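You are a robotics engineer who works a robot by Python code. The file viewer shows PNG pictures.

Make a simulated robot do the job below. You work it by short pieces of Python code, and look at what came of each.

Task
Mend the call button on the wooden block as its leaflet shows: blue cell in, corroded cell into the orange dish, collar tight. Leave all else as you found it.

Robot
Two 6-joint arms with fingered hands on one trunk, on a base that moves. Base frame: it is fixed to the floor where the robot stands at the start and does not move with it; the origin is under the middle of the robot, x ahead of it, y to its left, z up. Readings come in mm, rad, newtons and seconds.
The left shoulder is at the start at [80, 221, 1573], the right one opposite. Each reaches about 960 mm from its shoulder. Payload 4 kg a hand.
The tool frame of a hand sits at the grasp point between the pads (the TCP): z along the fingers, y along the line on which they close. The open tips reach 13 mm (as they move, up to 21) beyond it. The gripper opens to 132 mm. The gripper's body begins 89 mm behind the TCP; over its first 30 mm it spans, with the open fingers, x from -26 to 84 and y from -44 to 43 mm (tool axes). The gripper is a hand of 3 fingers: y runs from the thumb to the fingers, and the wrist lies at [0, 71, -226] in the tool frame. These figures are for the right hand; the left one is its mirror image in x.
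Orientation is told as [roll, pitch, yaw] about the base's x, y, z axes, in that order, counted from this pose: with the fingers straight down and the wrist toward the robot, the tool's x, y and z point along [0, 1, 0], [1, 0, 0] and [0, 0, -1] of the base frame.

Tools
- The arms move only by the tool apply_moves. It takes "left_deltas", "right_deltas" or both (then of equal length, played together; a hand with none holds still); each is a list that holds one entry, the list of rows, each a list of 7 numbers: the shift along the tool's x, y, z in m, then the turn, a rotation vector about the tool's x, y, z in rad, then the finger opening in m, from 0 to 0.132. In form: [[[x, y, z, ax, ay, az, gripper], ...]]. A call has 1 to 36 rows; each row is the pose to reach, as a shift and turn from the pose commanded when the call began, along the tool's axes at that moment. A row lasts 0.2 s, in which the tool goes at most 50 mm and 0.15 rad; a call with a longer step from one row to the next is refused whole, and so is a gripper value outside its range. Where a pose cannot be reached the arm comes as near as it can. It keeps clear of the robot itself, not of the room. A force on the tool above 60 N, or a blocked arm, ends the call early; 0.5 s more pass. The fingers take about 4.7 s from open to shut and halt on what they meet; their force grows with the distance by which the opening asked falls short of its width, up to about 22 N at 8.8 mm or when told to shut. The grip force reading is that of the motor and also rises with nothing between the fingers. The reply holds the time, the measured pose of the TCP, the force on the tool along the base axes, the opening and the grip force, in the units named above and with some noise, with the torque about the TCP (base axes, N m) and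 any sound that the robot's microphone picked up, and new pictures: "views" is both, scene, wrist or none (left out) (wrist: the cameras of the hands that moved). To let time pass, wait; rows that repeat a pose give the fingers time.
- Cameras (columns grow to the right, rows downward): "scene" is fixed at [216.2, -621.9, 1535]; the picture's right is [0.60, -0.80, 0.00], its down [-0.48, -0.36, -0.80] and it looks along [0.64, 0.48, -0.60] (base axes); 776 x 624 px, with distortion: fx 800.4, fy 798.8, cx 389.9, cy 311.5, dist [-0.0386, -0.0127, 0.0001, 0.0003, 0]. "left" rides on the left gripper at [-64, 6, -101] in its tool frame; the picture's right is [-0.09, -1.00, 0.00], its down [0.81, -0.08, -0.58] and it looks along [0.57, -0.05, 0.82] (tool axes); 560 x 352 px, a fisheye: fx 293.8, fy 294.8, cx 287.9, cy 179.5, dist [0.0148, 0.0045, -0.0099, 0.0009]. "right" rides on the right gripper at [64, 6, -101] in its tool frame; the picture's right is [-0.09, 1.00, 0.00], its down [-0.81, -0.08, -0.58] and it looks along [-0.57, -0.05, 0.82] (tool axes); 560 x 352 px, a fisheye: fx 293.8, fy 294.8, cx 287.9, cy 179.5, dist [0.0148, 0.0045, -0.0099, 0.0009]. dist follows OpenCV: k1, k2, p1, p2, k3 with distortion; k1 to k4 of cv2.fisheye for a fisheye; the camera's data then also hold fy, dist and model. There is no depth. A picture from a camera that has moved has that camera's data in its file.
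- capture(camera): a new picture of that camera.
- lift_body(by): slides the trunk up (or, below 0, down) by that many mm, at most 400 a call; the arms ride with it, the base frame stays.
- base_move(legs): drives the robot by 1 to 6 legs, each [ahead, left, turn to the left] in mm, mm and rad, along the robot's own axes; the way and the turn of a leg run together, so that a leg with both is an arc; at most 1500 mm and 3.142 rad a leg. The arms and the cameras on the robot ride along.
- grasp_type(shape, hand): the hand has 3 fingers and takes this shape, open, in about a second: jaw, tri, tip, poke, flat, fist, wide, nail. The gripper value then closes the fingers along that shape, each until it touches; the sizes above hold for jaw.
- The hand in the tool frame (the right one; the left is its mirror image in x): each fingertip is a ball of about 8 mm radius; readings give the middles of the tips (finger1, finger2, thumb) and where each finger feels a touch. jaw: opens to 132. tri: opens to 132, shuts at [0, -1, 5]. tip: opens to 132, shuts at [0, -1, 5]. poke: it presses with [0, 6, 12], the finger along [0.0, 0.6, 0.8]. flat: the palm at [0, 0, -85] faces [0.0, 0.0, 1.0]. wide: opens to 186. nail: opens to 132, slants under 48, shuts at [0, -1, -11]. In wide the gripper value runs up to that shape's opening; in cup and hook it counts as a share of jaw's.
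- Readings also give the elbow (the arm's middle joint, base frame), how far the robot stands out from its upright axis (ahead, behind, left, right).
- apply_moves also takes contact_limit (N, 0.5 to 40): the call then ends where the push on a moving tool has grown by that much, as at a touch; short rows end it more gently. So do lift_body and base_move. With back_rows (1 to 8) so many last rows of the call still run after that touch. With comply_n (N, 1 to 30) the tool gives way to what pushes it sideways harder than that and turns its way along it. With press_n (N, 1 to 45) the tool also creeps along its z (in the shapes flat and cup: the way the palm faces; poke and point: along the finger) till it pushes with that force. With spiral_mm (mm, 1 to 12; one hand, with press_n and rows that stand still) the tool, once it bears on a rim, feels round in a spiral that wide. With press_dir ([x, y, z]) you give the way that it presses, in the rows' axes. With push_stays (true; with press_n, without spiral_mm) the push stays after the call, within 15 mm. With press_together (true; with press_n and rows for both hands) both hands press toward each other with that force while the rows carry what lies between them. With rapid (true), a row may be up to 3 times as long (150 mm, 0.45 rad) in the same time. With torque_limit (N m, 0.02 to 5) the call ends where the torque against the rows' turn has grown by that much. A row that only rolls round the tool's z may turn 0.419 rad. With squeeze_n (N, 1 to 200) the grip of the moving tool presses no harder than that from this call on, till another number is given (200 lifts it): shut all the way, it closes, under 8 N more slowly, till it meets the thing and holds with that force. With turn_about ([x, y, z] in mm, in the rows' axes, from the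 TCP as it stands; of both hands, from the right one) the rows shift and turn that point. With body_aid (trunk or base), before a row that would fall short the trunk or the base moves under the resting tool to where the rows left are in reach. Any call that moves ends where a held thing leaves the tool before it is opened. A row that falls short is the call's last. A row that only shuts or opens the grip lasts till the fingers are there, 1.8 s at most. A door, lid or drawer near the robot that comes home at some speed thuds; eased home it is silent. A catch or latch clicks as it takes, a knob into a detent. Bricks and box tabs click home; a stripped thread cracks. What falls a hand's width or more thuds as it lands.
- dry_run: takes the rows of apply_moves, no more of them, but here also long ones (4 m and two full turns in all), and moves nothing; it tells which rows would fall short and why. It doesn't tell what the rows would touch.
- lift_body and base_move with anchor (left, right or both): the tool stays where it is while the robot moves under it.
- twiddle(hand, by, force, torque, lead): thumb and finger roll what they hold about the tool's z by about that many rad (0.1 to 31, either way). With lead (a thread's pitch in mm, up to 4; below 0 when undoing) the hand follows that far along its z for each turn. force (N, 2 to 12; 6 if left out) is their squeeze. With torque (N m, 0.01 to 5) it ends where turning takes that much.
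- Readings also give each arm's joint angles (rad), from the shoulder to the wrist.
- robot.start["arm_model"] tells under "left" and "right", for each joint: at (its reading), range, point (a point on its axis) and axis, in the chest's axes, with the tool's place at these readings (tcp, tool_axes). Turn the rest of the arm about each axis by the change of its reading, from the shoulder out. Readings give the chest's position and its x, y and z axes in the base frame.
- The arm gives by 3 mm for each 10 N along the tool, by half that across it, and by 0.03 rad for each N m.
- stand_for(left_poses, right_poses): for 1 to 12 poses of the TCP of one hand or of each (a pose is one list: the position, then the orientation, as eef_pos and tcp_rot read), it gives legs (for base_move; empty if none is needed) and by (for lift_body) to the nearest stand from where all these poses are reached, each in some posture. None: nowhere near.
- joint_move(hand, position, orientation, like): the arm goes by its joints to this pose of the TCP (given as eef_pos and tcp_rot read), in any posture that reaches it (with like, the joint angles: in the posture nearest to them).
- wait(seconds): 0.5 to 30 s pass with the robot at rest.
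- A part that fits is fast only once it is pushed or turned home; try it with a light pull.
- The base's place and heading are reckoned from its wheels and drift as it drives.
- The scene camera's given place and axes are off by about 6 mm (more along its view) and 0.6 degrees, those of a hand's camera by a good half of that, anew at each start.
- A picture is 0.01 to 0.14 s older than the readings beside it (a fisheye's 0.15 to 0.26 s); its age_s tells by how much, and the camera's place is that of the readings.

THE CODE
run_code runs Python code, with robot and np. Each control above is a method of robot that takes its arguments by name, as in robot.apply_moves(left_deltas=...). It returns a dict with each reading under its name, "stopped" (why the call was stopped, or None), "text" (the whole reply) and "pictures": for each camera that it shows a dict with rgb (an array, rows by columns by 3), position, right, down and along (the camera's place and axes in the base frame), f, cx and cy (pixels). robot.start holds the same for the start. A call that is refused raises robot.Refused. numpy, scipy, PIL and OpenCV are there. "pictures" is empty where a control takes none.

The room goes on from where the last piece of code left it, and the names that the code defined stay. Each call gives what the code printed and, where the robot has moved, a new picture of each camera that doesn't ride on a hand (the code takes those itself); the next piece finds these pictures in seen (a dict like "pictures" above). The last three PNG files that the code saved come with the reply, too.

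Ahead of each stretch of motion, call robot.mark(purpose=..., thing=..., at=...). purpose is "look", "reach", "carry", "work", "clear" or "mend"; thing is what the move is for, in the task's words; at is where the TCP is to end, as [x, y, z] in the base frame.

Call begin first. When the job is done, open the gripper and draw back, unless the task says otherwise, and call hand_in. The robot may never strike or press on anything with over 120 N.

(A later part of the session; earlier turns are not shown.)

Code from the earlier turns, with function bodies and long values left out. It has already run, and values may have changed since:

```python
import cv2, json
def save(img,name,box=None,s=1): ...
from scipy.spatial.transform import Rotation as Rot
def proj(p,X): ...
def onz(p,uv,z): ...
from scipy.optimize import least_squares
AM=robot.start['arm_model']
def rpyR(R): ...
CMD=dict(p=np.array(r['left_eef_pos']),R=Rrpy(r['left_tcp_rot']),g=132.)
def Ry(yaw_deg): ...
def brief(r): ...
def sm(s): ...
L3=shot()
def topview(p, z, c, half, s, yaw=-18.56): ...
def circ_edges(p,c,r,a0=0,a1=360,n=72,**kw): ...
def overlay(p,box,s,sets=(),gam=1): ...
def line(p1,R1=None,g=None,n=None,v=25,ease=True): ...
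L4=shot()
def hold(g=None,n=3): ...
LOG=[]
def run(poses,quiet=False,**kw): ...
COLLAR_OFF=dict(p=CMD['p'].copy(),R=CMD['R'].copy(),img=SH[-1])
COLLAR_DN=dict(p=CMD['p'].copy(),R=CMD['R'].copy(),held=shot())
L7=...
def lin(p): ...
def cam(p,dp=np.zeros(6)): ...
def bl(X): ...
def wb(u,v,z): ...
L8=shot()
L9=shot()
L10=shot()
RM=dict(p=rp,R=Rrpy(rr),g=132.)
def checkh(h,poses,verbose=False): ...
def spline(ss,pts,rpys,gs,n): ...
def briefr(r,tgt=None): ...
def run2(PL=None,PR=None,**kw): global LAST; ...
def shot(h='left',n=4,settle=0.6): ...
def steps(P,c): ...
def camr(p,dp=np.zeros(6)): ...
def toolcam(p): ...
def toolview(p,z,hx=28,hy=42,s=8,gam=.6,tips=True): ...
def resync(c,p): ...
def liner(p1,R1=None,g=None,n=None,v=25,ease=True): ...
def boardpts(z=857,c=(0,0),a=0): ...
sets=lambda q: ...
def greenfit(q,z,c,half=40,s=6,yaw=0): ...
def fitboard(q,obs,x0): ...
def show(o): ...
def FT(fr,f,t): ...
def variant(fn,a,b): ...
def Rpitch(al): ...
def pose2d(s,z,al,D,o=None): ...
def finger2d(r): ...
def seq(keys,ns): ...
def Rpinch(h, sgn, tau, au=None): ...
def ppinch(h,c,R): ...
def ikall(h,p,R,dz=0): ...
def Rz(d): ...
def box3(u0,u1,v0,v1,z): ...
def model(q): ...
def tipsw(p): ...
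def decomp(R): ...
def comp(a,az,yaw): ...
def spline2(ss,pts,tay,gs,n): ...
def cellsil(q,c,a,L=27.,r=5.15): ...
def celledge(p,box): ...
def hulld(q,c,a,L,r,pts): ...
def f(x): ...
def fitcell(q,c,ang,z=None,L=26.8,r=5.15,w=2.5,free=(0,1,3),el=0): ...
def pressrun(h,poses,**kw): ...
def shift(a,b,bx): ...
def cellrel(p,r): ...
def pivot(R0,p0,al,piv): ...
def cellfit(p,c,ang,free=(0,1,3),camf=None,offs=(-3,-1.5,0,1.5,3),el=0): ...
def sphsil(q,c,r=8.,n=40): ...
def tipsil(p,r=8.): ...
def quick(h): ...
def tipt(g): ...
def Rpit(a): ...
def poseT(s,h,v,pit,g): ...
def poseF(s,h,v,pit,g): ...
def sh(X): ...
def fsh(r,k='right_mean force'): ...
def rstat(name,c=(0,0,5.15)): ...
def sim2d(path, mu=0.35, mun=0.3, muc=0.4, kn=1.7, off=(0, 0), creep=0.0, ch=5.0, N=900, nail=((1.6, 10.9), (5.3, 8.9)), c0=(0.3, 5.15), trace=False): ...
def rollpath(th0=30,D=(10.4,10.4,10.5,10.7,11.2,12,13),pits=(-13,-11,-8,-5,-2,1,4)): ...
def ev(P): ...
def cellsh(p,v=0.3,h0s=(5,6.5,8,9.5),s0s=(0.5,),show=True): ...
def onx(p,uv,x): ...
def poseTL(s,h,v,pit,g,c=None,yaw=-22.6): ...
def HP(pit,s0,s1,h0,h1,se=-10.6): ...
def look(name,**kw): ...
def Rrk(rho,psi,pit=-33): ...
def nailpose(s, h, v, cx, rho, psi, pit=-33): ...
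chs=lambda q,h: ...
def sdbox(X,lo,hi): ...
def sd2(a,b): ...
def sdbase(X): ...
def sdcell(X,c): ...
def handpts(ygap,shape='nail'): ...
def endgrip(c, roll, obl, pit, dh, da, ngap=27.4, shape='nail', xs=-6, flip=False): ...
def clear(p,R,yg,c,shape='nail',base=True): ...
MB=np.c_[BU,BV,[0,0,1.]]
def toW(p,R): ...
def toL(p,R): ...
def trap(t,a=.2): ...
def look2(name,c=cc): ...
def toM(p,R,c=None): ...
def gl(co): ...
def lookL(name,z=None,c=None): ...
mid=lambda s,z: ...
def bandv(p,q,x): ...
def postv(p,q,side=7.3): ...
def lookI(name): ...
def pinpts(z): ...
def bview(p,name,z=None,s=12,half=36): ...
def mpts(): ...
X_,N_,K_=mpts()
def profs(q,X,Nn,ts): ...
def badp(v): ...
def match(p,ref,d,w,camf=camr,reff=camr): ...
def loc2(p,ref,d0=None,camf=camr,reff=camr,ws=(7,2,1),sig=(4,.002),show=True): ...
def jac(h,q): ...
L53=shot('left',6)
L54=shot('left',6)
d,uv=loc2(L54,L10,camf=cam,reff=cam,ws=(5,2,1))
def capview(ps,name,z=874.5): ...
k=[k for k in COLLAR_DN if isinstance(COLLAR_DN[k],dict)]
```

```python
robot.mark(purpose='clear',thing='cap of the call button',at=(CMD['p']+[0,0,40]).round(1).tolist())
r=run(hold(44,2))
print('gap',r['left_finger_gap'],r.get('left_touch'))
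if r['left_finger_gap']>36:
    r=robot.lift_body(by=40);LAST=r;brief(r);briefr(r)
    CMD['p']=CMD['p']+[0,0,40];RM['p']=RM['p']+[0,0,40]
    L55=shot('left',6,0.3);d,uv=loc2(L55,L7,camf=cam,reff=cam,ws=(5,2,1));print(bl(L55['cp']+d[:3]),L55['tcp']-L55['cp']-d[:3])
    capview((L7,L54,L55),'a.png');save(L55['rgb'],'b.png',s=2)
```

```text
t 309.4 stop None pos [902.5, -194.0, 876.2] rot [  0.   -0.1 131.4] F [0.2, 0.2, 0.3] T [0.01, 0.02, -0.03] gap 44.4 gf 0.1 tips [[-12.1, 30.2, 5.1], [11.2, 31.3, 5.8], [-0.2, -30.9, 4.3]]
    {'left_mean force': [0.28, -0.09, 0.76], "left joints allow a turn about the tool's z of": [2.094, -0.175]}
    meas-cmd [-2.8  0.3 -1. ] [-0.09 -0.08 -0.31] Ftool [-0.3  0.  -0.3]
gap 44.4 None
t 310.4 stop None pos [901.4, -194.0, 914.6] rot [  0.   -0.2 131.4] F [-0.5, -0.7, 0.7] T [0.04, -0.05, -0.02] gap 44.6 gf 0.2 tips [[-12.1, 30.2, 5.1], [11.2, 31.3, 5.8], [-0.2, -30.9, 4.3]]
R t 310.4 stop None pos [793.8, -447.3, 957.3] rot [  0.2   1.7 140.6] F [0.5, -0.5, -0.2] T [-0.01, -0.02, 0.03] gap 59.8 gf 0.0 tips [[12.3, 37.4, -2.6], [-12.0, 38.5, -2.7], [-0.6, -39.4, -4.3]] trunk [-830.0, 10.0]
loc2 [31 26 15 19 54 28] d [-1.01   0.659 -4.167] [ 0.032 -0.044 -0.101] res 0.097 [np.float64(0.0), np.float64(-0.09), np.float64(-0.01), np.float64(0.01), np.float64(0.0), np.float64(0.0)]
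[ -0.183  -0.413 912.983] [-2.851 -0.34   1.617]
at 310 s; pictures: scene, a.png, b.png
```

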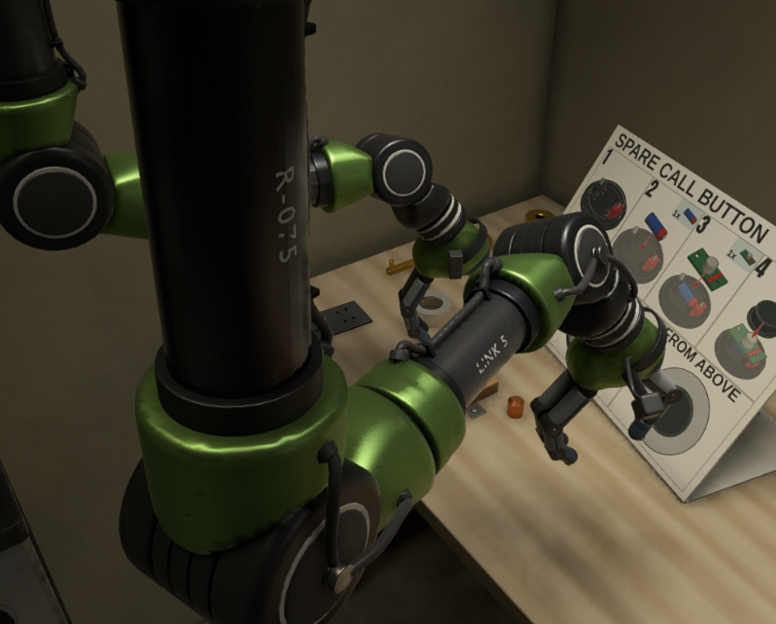

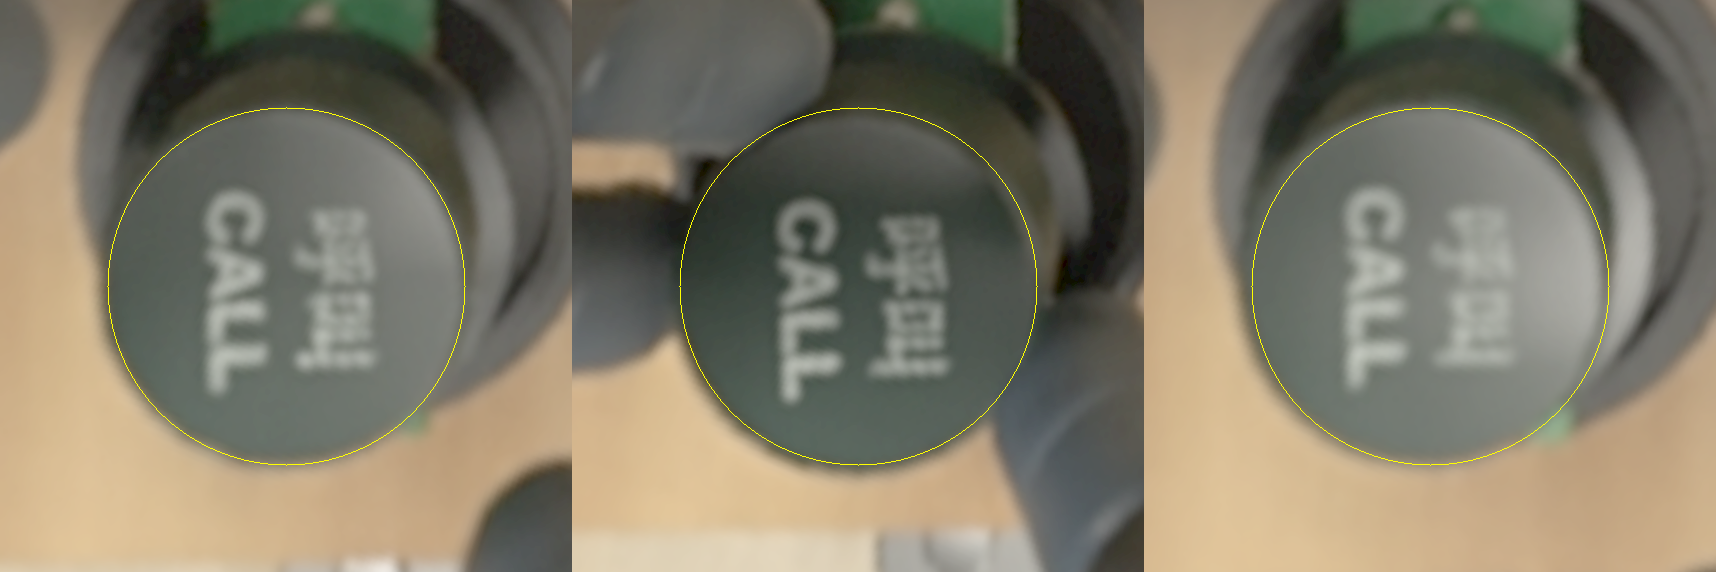

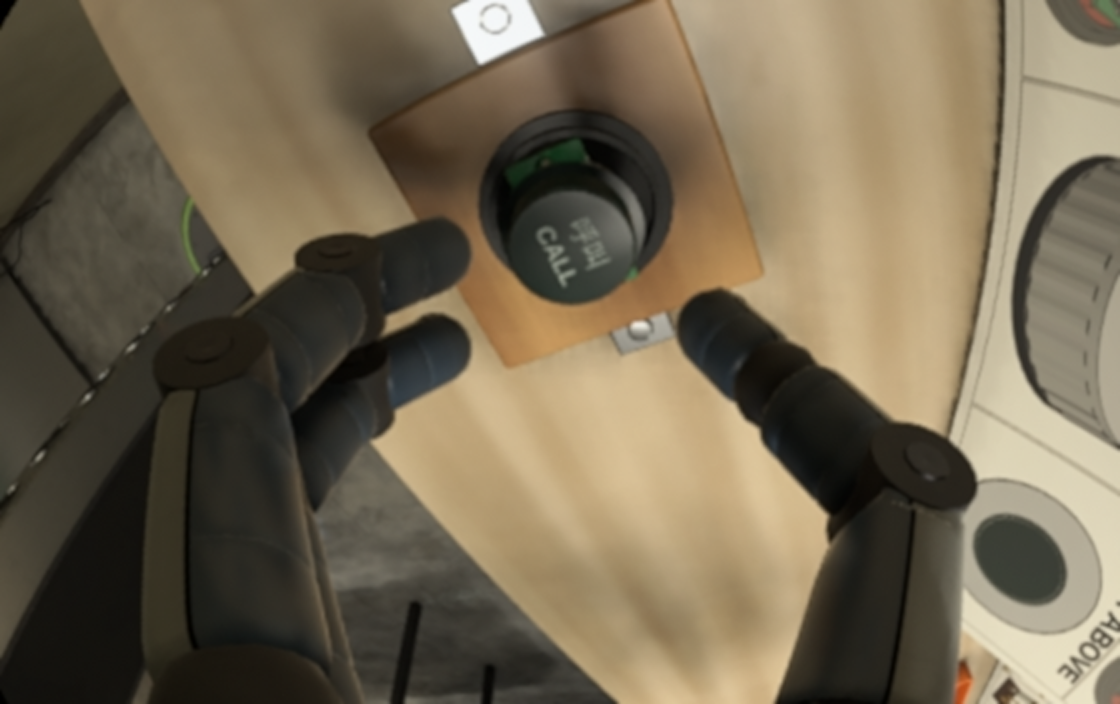

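```python
resync(CMD,L55);CMD['p'][2]+=2   # keep z mid-way in the joints' play
p0=CMD['p'].copy();p1=np.array([1025.0,-92.0,860.0]);N=11;P=[]
for i in range(1,N+1):
    t=i/N;s=sm(t/.9);P.append((np.r_[(p0+(p1-p0)*s)[:2],p0[2]+(p1[2]-p0[2])*sm((t-.2)/.8)],Ry(132),76))
print(steps(P,CMD));checkh('left',P)
robot.mark(purpose='reach',thing='collar',at=[1025.0,-92.0,836.0])
r=run(P,squeeze_n=200)
L56=shot('left',5);save(L56['rgb'],'a.png',s=2)
def colfit(p,q,c,show=None):
    out=[]
    for rr in (17.0,28.7):
        uv=circ_edges(q,c,rr);out.append(uv)
    return out
ims=[]
for p,q in ((COLLAR_DN['held'],cam(COLLAR_DN['held'])),(L56,cam(L56))):
    im=topview(q,843,p['cp'],40,9,yaw=42);im=(255*(im/255.)**.6).astype(np.uint8).copy()
    for rr in (17,29): cv2.circle(im,(360,360),int(rr*9),(255,255,0),1)
    ims.append(im)
save(np.hstack(ims),'b.png')
```

```text
(np.float64(25.11160762357286), 0.006868315110250225)
left ik worst 0.0 margin 0.328 maxstep 0.079 qend [ 0.18   0.136  0.     1.168  0.598 -0.833  2.135]
t 312.9 stop None pos [1022.8, -92.3, 864.2] rot [ -0.3  -0.1 131.9] F [-0.5, -0.6, 0.1] T [-0.01, 0.0, -0.06] gap 75.5 gf 0.0 tips [[-12.3, 45.8, 4.9], [11.9, 46.1, 4.9], [-0.1, -46.8, 3.9]]
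    {"left joints allow a turn about the tool's z of": [2.094, -0.524]}
    meas-cmd [-2.2 -0.3  4.2] [ 0.27 -0.22 -0.11] Ftool [ 0.8 -0.1 -0.1]
at 313 s; pictures: scene, a.png, b.png
```

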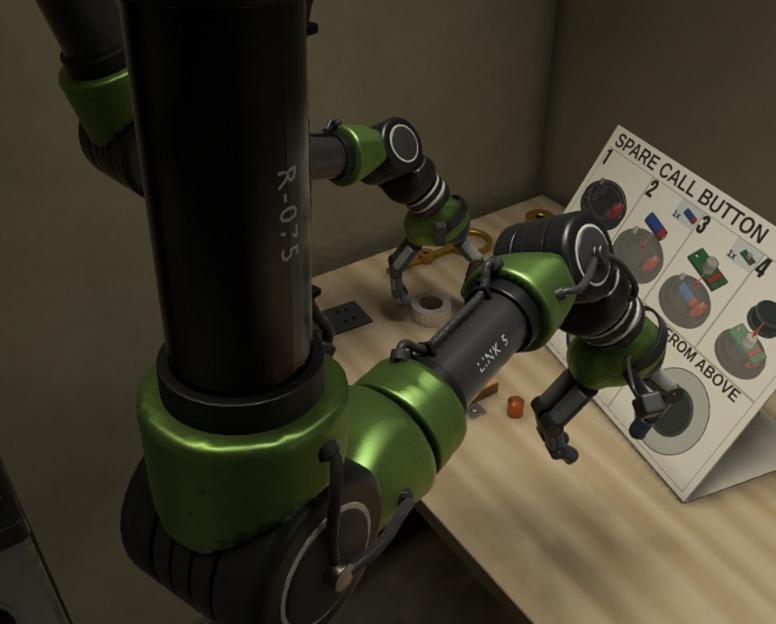

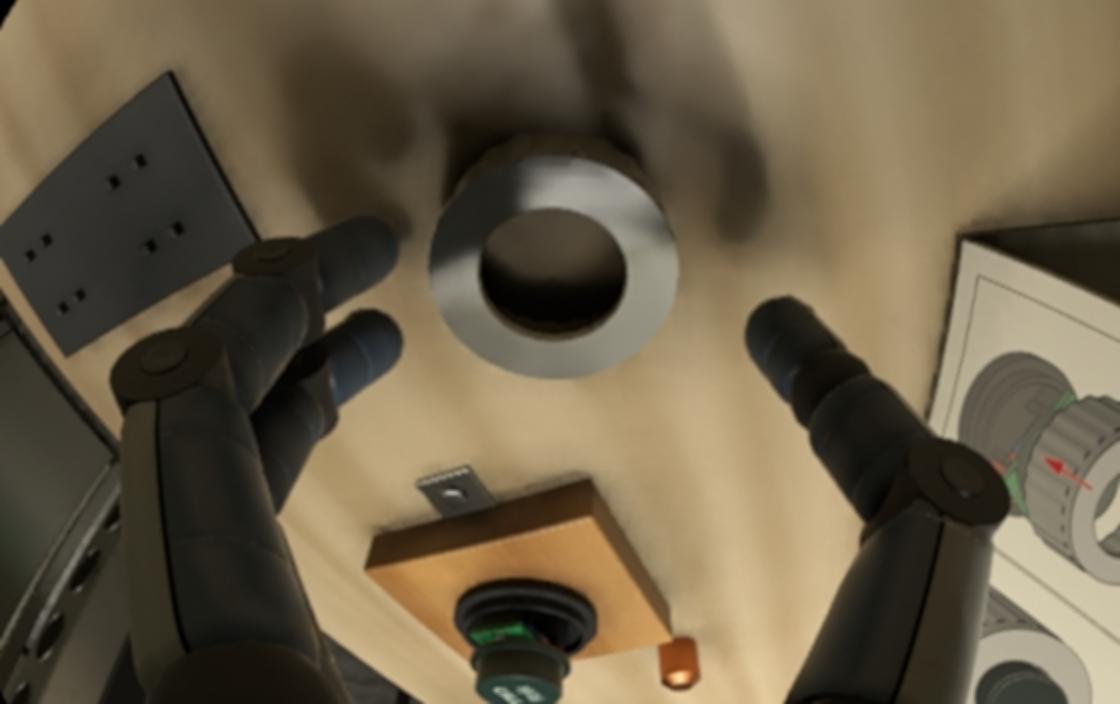

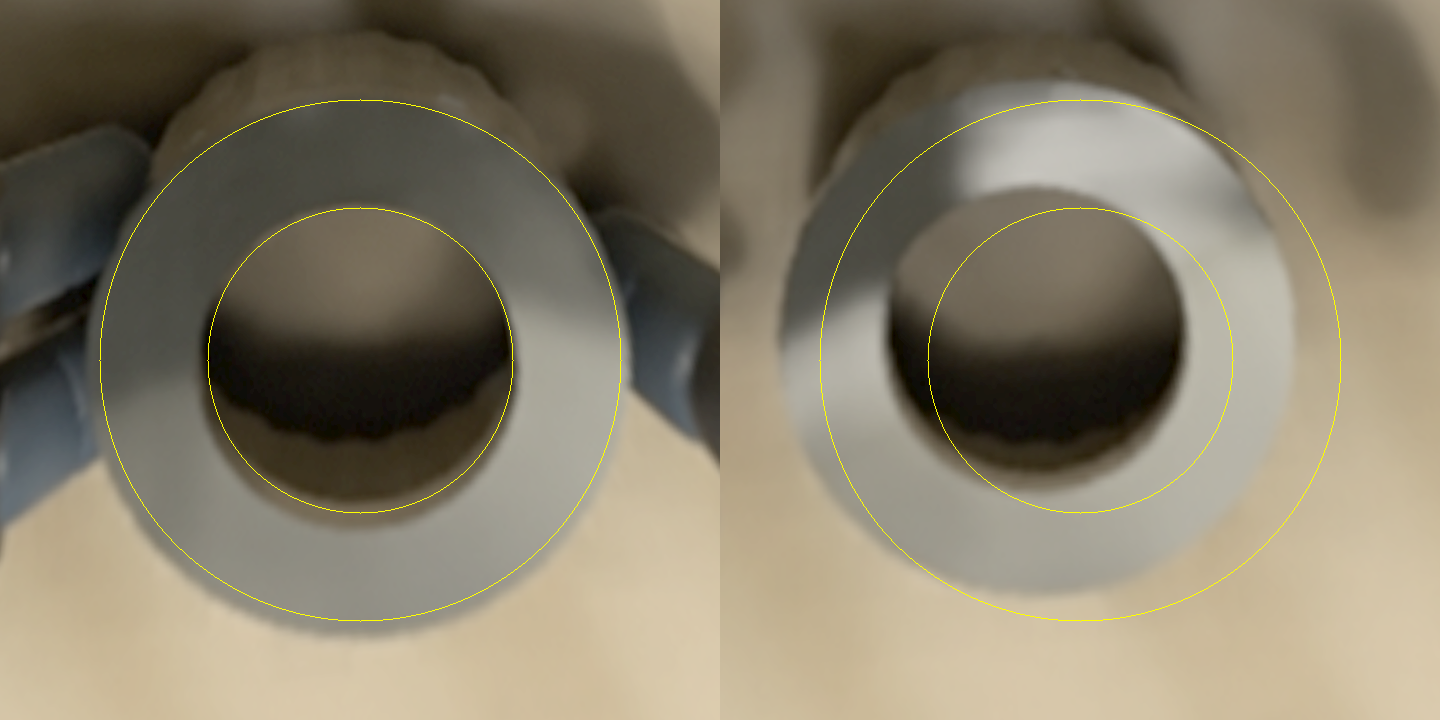

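```python
def colpos(p,c0,show=True):
    # collar top centre in tool frame, from its inner and outer rims
    q=toolcam(p);c=np.array(c0,float)
    for w in (7,3):
        U_=[circ_edges(q,c,rr,w=w) for rr in (RCI,RCO)]
        def f(x): return np.concatenate([np.linalg.norm(onz(q,uv,x[2])[:,:2]-x[:2],axis=1)-rr for uv,rr in zip(U_,(RCI,RCO))])
        s=least_squares(f,c,loss='cauchy',f_scale=.2 if w<5 else .6);c=s.x
    if show: print('collar in tool',c,np.median(abs(s.fun)),np.median(s.fun[:len(U_[0])]),np.median(s.fun[len(U_[0]):]))
    return c
RCI,RCO=17.5,29.7
ch=colpos(COLLAR_DN['held'],(0,0,-10));co=colpos(COLLAR_OFF['img'],(0,0,-10));c4=colpos(L4,(0,0,-8))
cn=colpos(L56,(0,4.8,20))
dxy=CMD['R']@np.r_[(cn-ch)[:2],0];print(dxy,cn[2]-ch[2])
CMD['p'][2]=834+(cn[2]-ch[2]);print(CMD['p'])
p1=np.r_[(CMD['p']+dxy)[:2],835.5];p0=CMD['p'].copy()
if abs(CMD['p'][2]-864.5)<2.5:
    P=[(np.r_[(p0+(p1-p0)*sm(t/.6))[:2],p0[2]+(p1[2]-p0[2])*sm(t)],Ry(132),76) for t in np.arange(1,6)/5]
    r=run(P);L57=shot('left',3,0.2);cn=colpos(L57,(0,0,-8));save(L57['rgb'],'a.png',s=2)
```

```text
collar in tool [ -0.324   0.31  -10.571] 0.1366634724862692 0.1414860406415972 -0.054963438354890926
collar in tool [ 0.258  0.574 -9.744] 0.09986306892954744 0.056396094559678644 -0.04776631264285314
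collar in tool [-1.659 -1.463 -8.544] 0.10263729579784098 0.1702355823030164 -0.03713471984267791
collar in tool [-0.366  4.928 20.897] 0.10573218719489397 0.09626145727069613 -0.05725865745995584
[-3.059  3.46   0.   ] 31.46792006968249
[1025.     -92.     865.468]
t 314.2 stop None pos [1020.4, -89.3, 833.4] rot [ -0.4  -0.2 131.8] F [-0.1, -0.2, 3.6] T [0.1, 0.1, 0.01] gap 75.4 gf 0.0 tips [[-12.3, 45.8, 4.9], [11.9, 46.1, 4.9], [-0.1, -46.8, 3.9]]
    {'left_touch': [[-9.7, 47.7, 13.9], None, None], "left joints allow a turn about the tool's z of": [1.396, -0.524]}
    meas-cmd [-1.5 -0.8 -2.1] [ 0.4  -0.18 -0.22] Ftool [ 0.2 -0.1 -3.6]
collar in tool [ 0.652  0.333 -9.509] 0.14649634621922303 0.17841970902669857 -0.07376314549015106
at 314 s; pictures: scene, a.png
```

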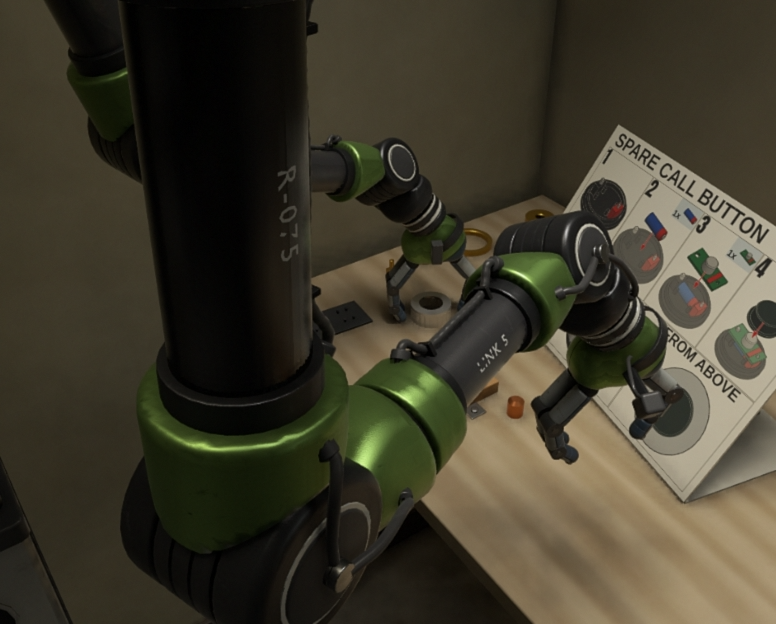

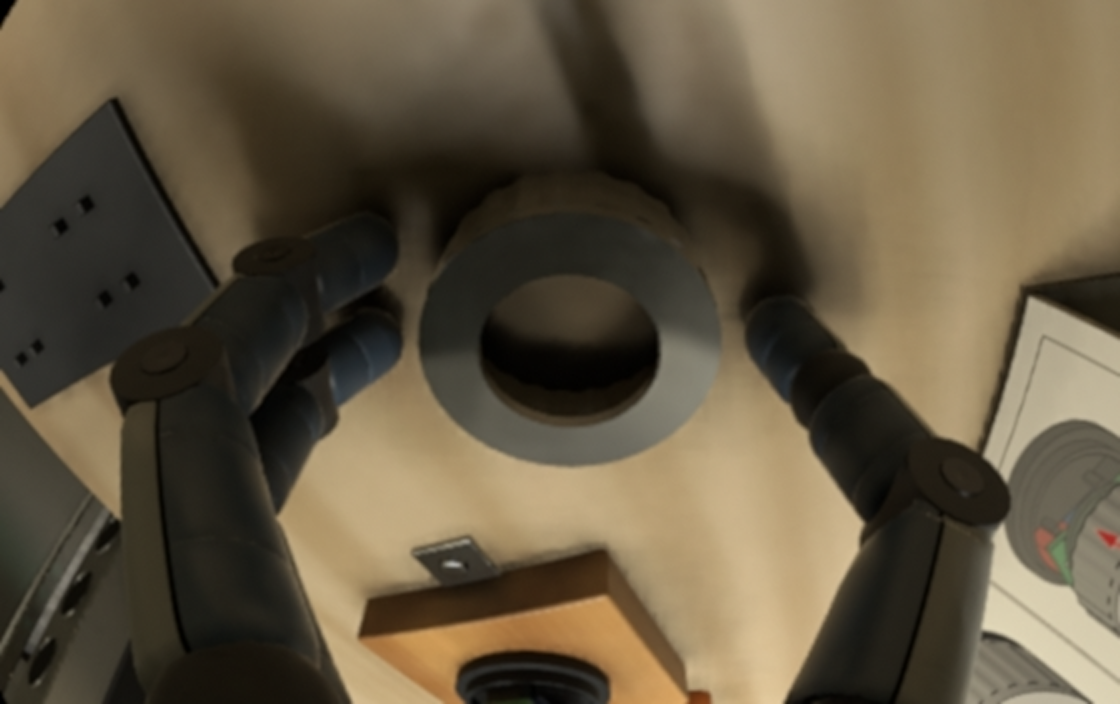

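```python
p=CMD['p']+[0,0,3.0]
r=run([(p,Ry(132),76)]+[(p,Ry(132),40)]*3)
L58=shot('left',4,0.2);cg=colpos(L58,(0,0,-8));save(L58['rgb'],'a.png',s=2)
```

```text
t 315.7 stop None pos [1019.4, -89.5, 835.5] rot [ -0.2   0.1 131.9] F [0.1, -0.1, 0.3] T [-0.02, -0.05, 0.01] gap 51.3 gf 22.3 tips [[-11.3, 33.3, 5.0], [12.0, 33.5, 5.3], [0.0, -33.2, 2.3]]
    {'left_mean force': [-0.13, 0.0, -0.01], 'left_touch': [[-9.2, 29.0, 5.0], [10.1, 28.7, 4.8], [-0.1, -27.6, 3.0]], "left joints allow a turn about the tool's z of": [1.571, -0.524]}
    meas-cmd [-2.5 -1.  -3. ] [ 0.07 -0.25 -0.1 ] Ftool [-0.  -0.1 -0.3]
collar in tool [  0.372   1.311 -10.199] 0.16000327383181556 0.1584028172733074 -0.06775240048117759
at 316 s; pictures: scene, a.png
```

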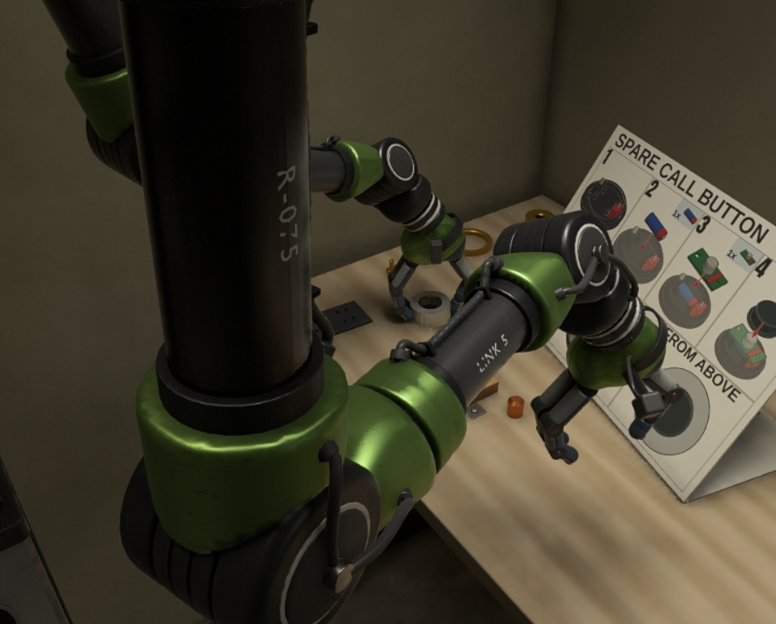

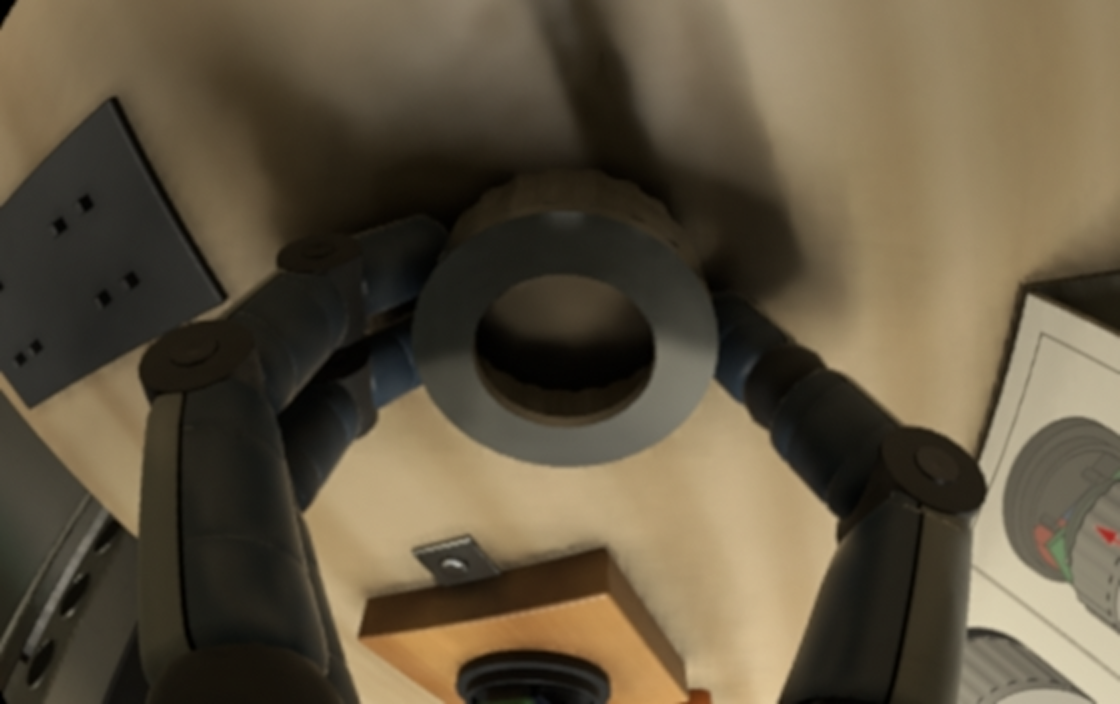

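```python
CMD['p'][2]=835.5
p0=CMD['p'].copy();p1=np.r_[(wb(0,0,0)-Ry(132)@np.r_[cg[:2],0])[:2],893.0];N=14;P=[]
for i in range(1,N+1):
    t=i/N;s=sm((t-.1)/.8);z=p0[2]+(901-p0[2])*sm(t/.55)-8*sm((t-.7)/.3)
    P.append((np.r_[(p0+(p1-p0)*s)[:2],z],Ry(132),40))
print(steps(P,CMD));checkh('left',P)
robot.mark(purpose='carry',thing='collar',at=[round(p1[0],1),round(p1[1],1),865.0])
r=run(P)
L59=shot('left',6);cg=colpos(L59,cg);d,uv=loc2(L59,L7,camf=cam,reff=cam,ws=(6,2,1))
def colw(p,c):
    Rw=Rot.from_rotvec(p['d'][3:]).as_matrix()@p['cR'];x=bl(p['cp']+p['d'][:3]+Rw@c);print('collar top centre (block)',x,'tcp',bl(p['cp']+p['d'][:3]),'enc-true',p['tcp']-p['cp']-p['d'][:3]);return x
colw(L59,cg)
pO=COLLAR_OFF['img'];pO.setdefault('h','left');loc2(pO,L7,camf=cam,reff=cam,ws=(6,2,1));colw(pO,co)
loc2(L4,L7,camf=cam,reff=cam,ws=(6,2,1));colw(L4,c4)
save(overlay(cam(L59,d),(130,0,430,260),4,[proj(cam(L59,d),X_),uv],gam=.7),'a.png')
```

```text
(np.float64(22.03840022199915), 0.0)
left ik worst 0.0 margin 0.337 maxstep 0.084 qend [-0.188 -0.123  0.     1.561  0.304 -0.793  2.663]
t 318.8 stop None pos [904.5, -196.2, 891.9] rot [ -0.3   0.1 132. ] F [0.3, -0.7, -0.6] T [-0.02, 0.04, 0.02] gap 51.3 gf 22.1 tips [[-11.3, 33.3, 5.0], [12.0, 33.5, 5.3], [0.0, -33.2, 2.3]]
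    {'left_touch': [[-8.9, 29.2, 4.3], [9.6, 29.1, 5.0], [-0.4, -28.0, 2.5]], "left joints allow a turn about the tool's z of": [2.269, -0.175]}
    meas-cmd [-1.2 -2.1 -1.1] [ 0.14 -0.33 -0.05] Ftool [ 0.2 -0.7  0.6]
collar in tool [ 0.557  1.219 -9.954] 0.20602057311381117 0.1830374469960283 -0.056974057458777594
loc2 [31 27  8 12 21  2] d [1.165 0.162 2.428] [ 0.127 -0.028  0.009] res 0.091 [np.float64(-0.0), np.float64(0.0), np.float64(-0.08), np.float64(0.02), np.float64(0.1), np.float64(-0.13)]
collar top centre (block) [  1.04    0.306 905.383] tcp [  2.374   0.229 895.428] enc-true [-2.377 -2.306 -3.528]
loc2 [28 18  1  0  2  5] d [ 0.887 -1.352 -6.725] [-0.002 -0.004  0.263] res 0.1 [np.float64(0.01), np.float64(-0.05), np.float64(0.53), np.float64(-0.08), np.float64(-0.14)]
collar top centre (block) [  0.916  -0.651 870.332] tcp [  1.544  -0.699 860.588] enc-true [-3.389  0.298  6.112]
loc2 [24 18  2  8  7  0] d [-0.357 -0.484  0.452] [-0.048  0.041  0.293] res 0.105 [np.float64(0.0), np.float64(0.01), np.float64(-0.72), np.float64(-0.03), np.float64(-0.18)]
collar top centre (block) [  0.569  -0.274 868.994] tcp [ -0.795  -2.027 860.452] enc-true [-2.443  0.184  0.148]
at 319 s; pictures: scene, a.png
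```

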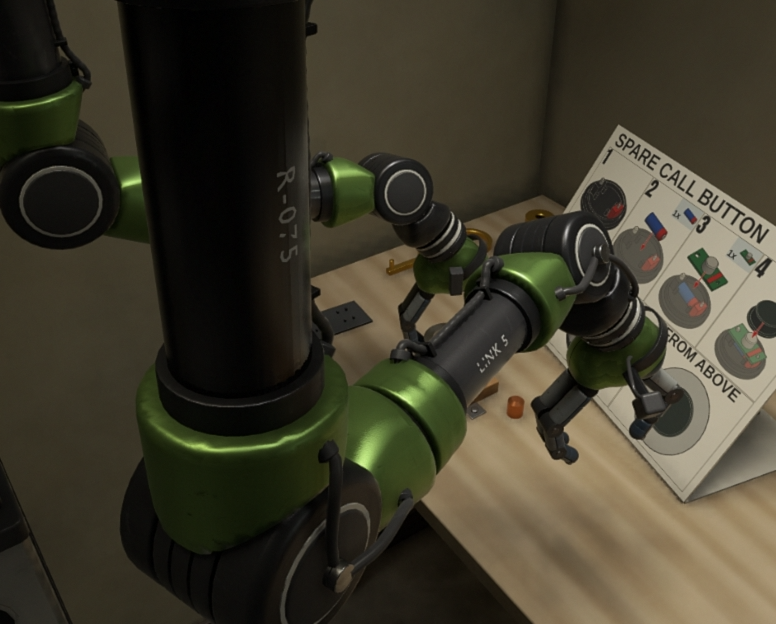

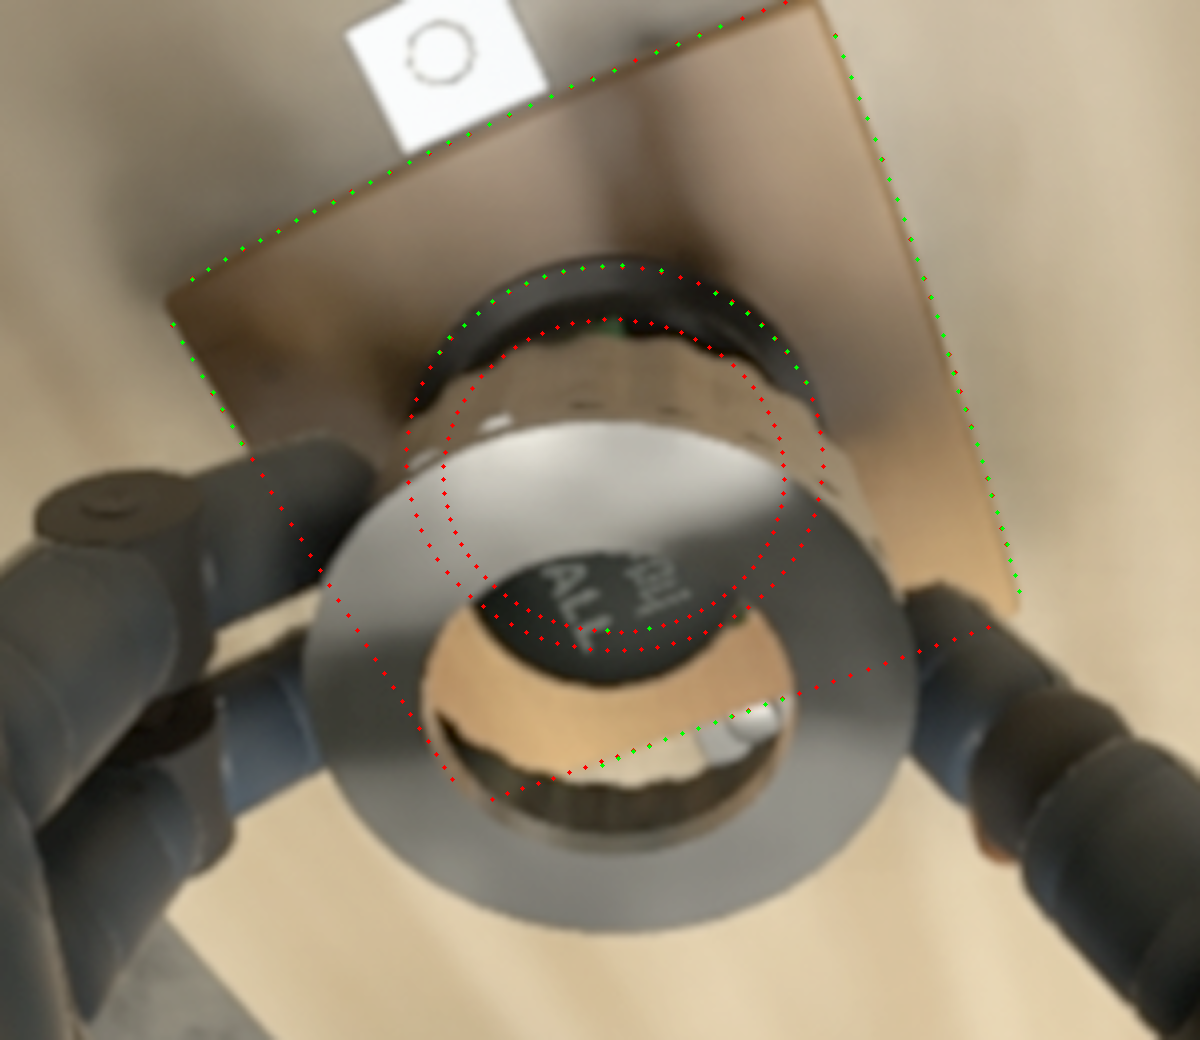

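```python
resync(CMD,L59)
p1=wb(0.3,-0.2,884.5)-CMD['R']@cg
r=run(line(p1,n=6),contact_limit=3)
L60=shot('left',6);cg=colpos(L60,cg);d,uv=loc2(L60,L7,camf=cam,reff=cam,ws=(4,2,1));colw(L60,cg)
save(overlay(cam(L60,d),(130,0,430,260),4,[proj(cam(L60,d),X_),uv],gam=.7),'a.png')
capview((L55,L60),'b.png')
```

```text
t 320.5 stop None pos [902.5, -194.3, 871.6] rot [ -0.2   0.1 131.9] F [0.0, -0.4, -0.7] T [-0.02, -0.01, -0.01] gap 51.3 gf 22.4 tips [[-11.3, 33.3, 5.0], [12.0, 33.5, 5.3], [0.0, -33.2, 2.3]]
    {'left_touch': [[-8.1, 28.9, 5.2], [10.5, 28.7, 4.4], [0.1, -27.7, 3.2]], "left joints allow a turn about the tool's z of": [5.934, -0.175]}
    meas-cmd [-3.5 -0.1 -2.9] [ 0.11 -0.21 -0.11] Ftool [ 0.3 -0.3  0.7]
collar in tool [ 0.958  1.239 -9.622] 0.13446168691912774 0.06940176888553395 -0.11018764654735946
loc2 [30 24  6  1 17  1] d [-1.04  -0.086 -1.925] [ 0.001 -0.033  0.159] res 0.101 [np.float64(0.0), np.float64(-0.05), np.float64(0.06), np.float64(0.62), np.float64(0.1), np.float64(-0.59)]
collar top centre (block) [ -0.87   -0.971 882.242] tcp [  0.682  -0.723 872.621] enc-true [-2.467 -0.063 -1.021]
at 320 s; pictures: scene, a.png, b.png
```

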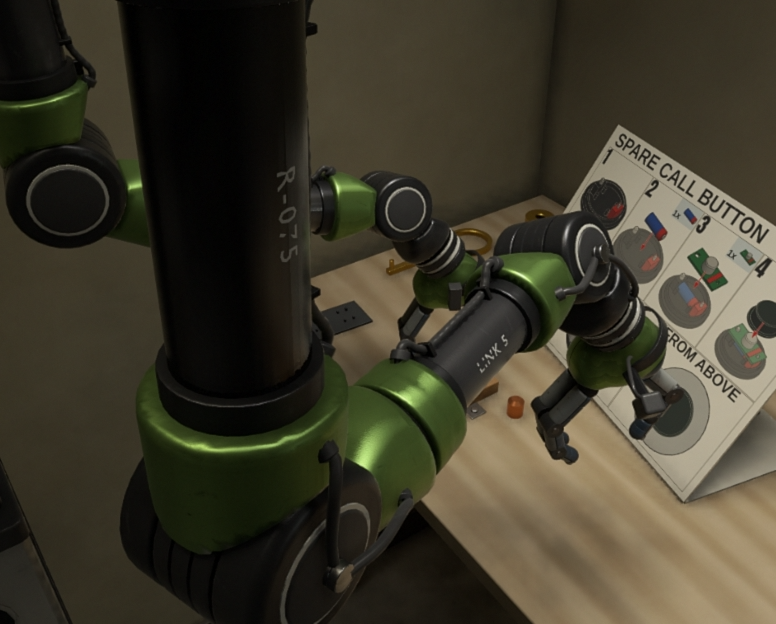

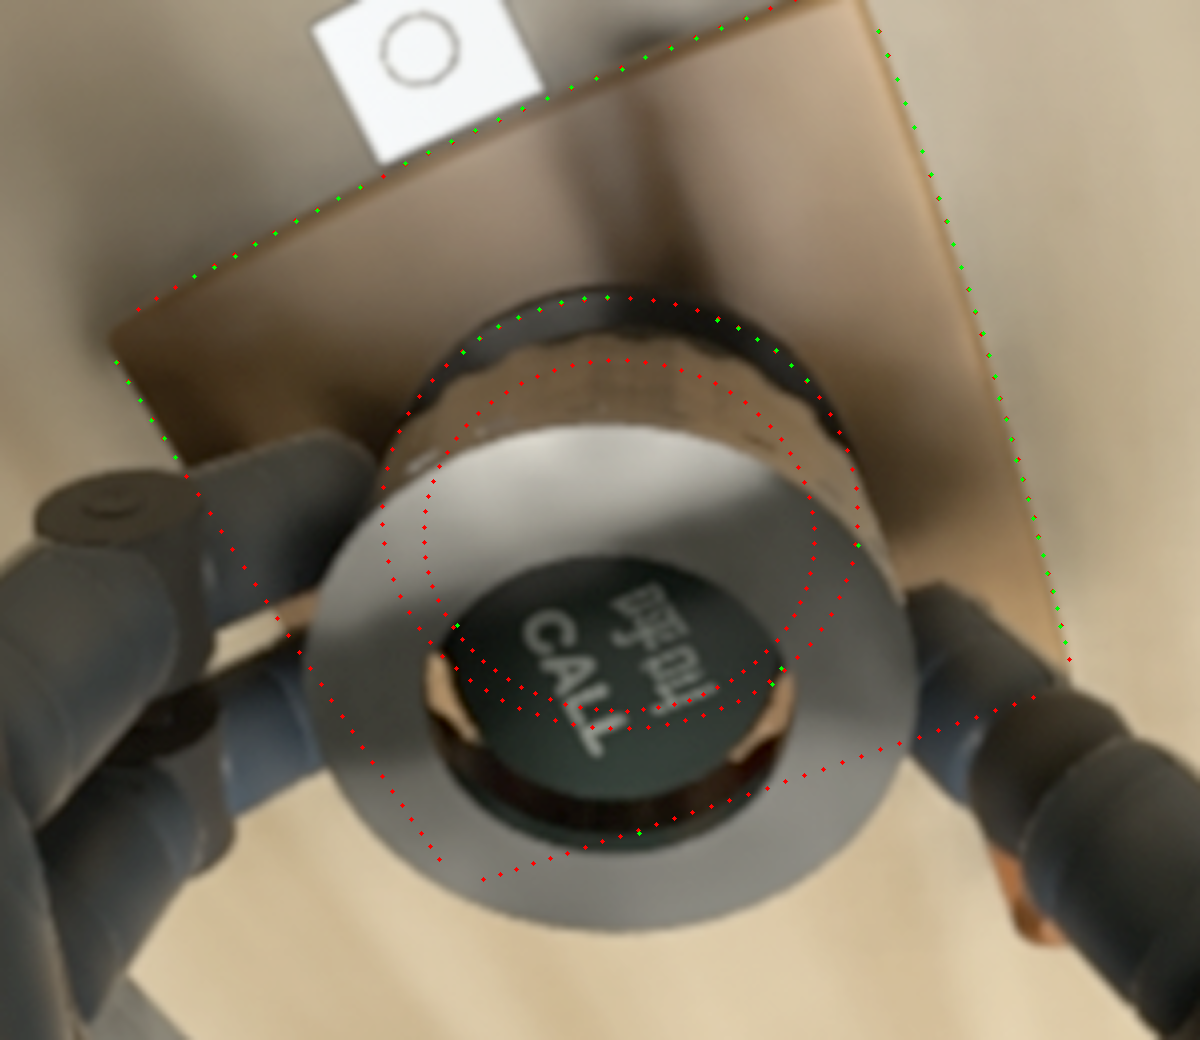

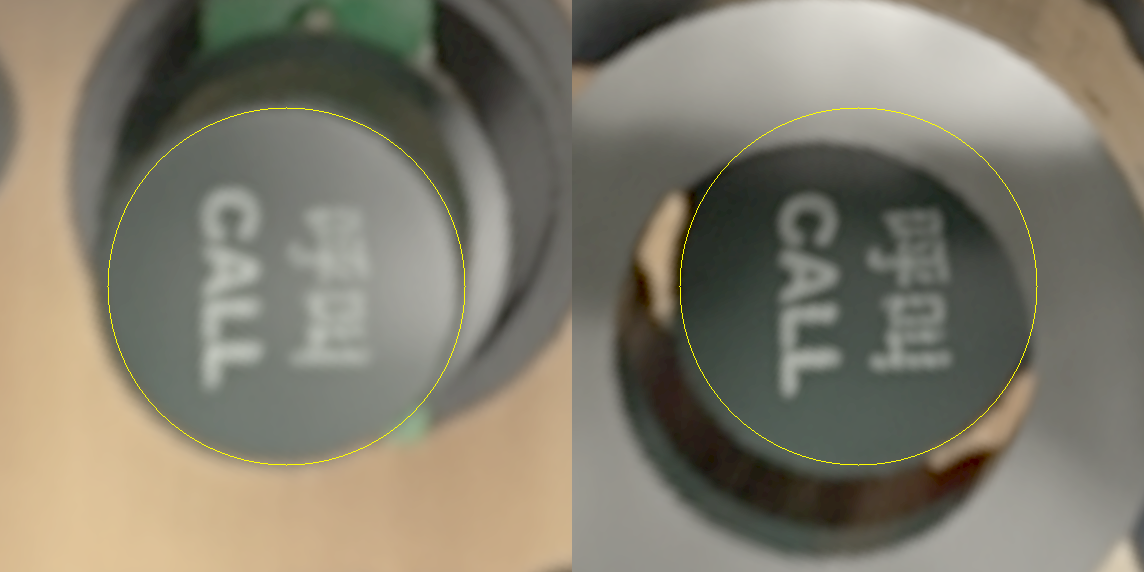

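```python
resync(CMD,L60);p0=CMD['p'].copy()
P=[(p0+MB@np.array(x),CMD['R'],40) for x in ((0.7,0.45,-0.8),(0.9,0.6,-2.2),(0.9,0.6,-3.6),(0.9,0.6,-4.4))]
r=run(P,contact_limit=3)
L61=shot('left',6);cg=colpos(L61,cg);d,uv=loc2(L61,L7,camf=cam,reff=cam,ws=(4,2,1));colw(L61,cg)
capview((L60,L61),'b.png')
```

```text
t 321.5 stop None pos [904.7, -194.8, 868.4] rot [ -0.3   0.2 131.9] F [-0.5, -0.4, 0.2] T [0.0, 0.0, -0.03] gap 51.3 gf 22.1 tips [[-11.3, 33.3, 5.0], [12.0, 33.5, 5.3], [0.0, -33.2, 2.3]]
    {'left_touch': [[-8.9, 29.0, 4.5], [10.0, 28.8, 5.0], [0.1, -26.5, 2.5]], "left joints allow a turn about the tool's z of": [5.934, -0.175]}
    meas-cmd [-1.3 -0.8  0.2] [ 0.1  -0.37 -0.27] Ftool [ 0.6  0.  -0.2]
collar in tool [ 0.636  1.258 -9.922] 0.08480366733582301 0.024872712105146633 -0.02965291606831144
loc2 [29 21  5  1 10  0] d [ 0.496 -0.432  1.381] [-0.04  -0.022 -0.037] res 0.089 [np.float64(0.01), np.float64(-0.09), np.float64(0.07), np.float64(-0.33), np.float64(0.12)]
collar top centre (block) [  0.777  -0.316 879.523] tcp [  2.192  -0.368 869.602] enc-true [-1.81  -0.403 -1.202]
at 321 s; pictures: scene, b.png
```

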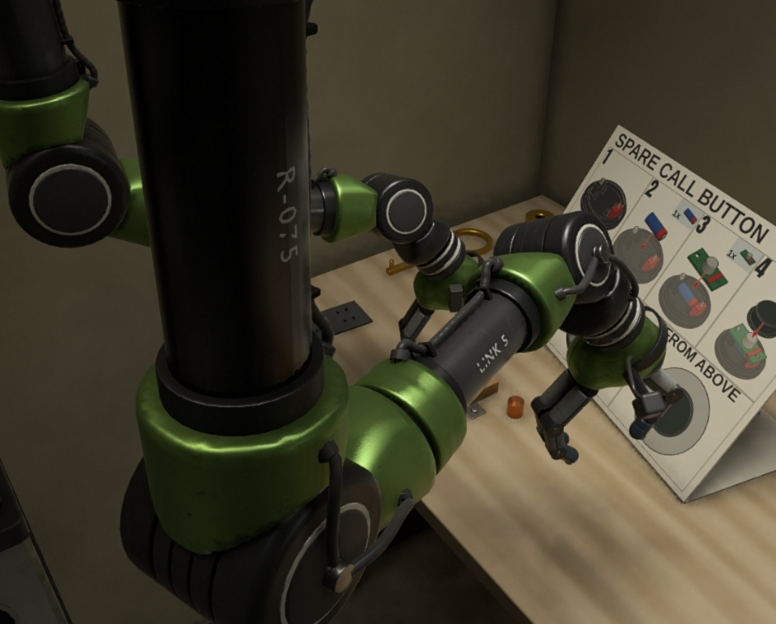

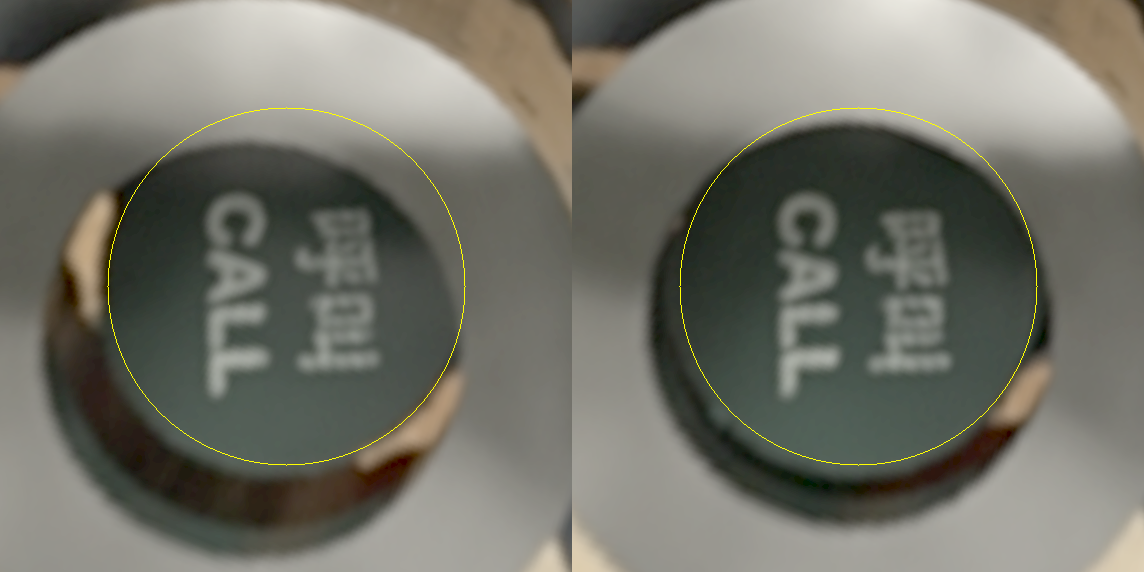

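```python
resync(CMD,L61);p0=CMD['p'].copy();Rc0=CMD['R'].copy()
P=[(p0+MB@[-0.25*min(1,z/2),0,-z],Rc0,40) for z in np.arange(1,9.1,1.0)]
r=run(P,contact_limit=3);print(r.get('sound'))
if r['stopped']: CMD['p']=np.r_[P[-1][0][:2],r['left_eef_pos'][2]];CMD['R']=Rc0
L62=shot('left',6);cg=colpos(L62,cg);d,uv=loc2(L62,L7,camf=cam,reff=cam,ws=(4,2,1));colw(L62,cg)
capview((L61,L62),'b.png');save(np.hstack([p['rgb'][40:260,160:400] for p in (pO,L62)]),'a.png',s=4)
```

```text
t 322.9 stop stopped in row 5 (left hand): the force on the tool changed by as much as was asked; the commanded pose now lies on the row's line, as far along as the tool got pos [903.9, -193.9, 864.2] rot [ -0.2  -0.2 131.9] F [1.1, -0.5, -0.1] T [0.1, 0.13, -0.03] gap 51.3 gf 22.0 tips [[-11.3, 33.3, 5.0], [12.0, 33.5, 5.3], [0.0, -33.2, 2.3]]
    {'left_touch': [[-8.7, 28.3, 4.9], [10.4, 29.3, 4.7], [-0.4, -27.8, 2.6]], "left joints allow a turn about the tool's z of": [5.934, -0.175], 'stopped in row 5 (left hand)': "the force on the tool changed by as much as was asked; the commanded pose now lies on the row's line, as far along as the tool got"}
    meas-cmd [-2.4  0.4  3.6] [ 0.28 -0.06 -0.24] Ftool [-0.5 -1.1  0.1]
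None
collar in tool [  0.284   0.863 -10.117] 0.09191137999216892 0.11776421021601458 -0.041626143233944646
loc2 [28 21  6  1  5  0] d [-0.234  0.705 -0.372] [ 0.029 -0.026  0.075] res 0.097 [np.float64(0.01), np.float64(-0.09), np.float64(0.0), np.float64(0.89), np.float64(0.1)]
collar top centre (block) [  0.594   0.379 873.945] tcp [  1.49    0.221 863.828] enc-true [-2.139 -0.29   0.372]
at 323 s; pictures: scene, b.png, a.png
```

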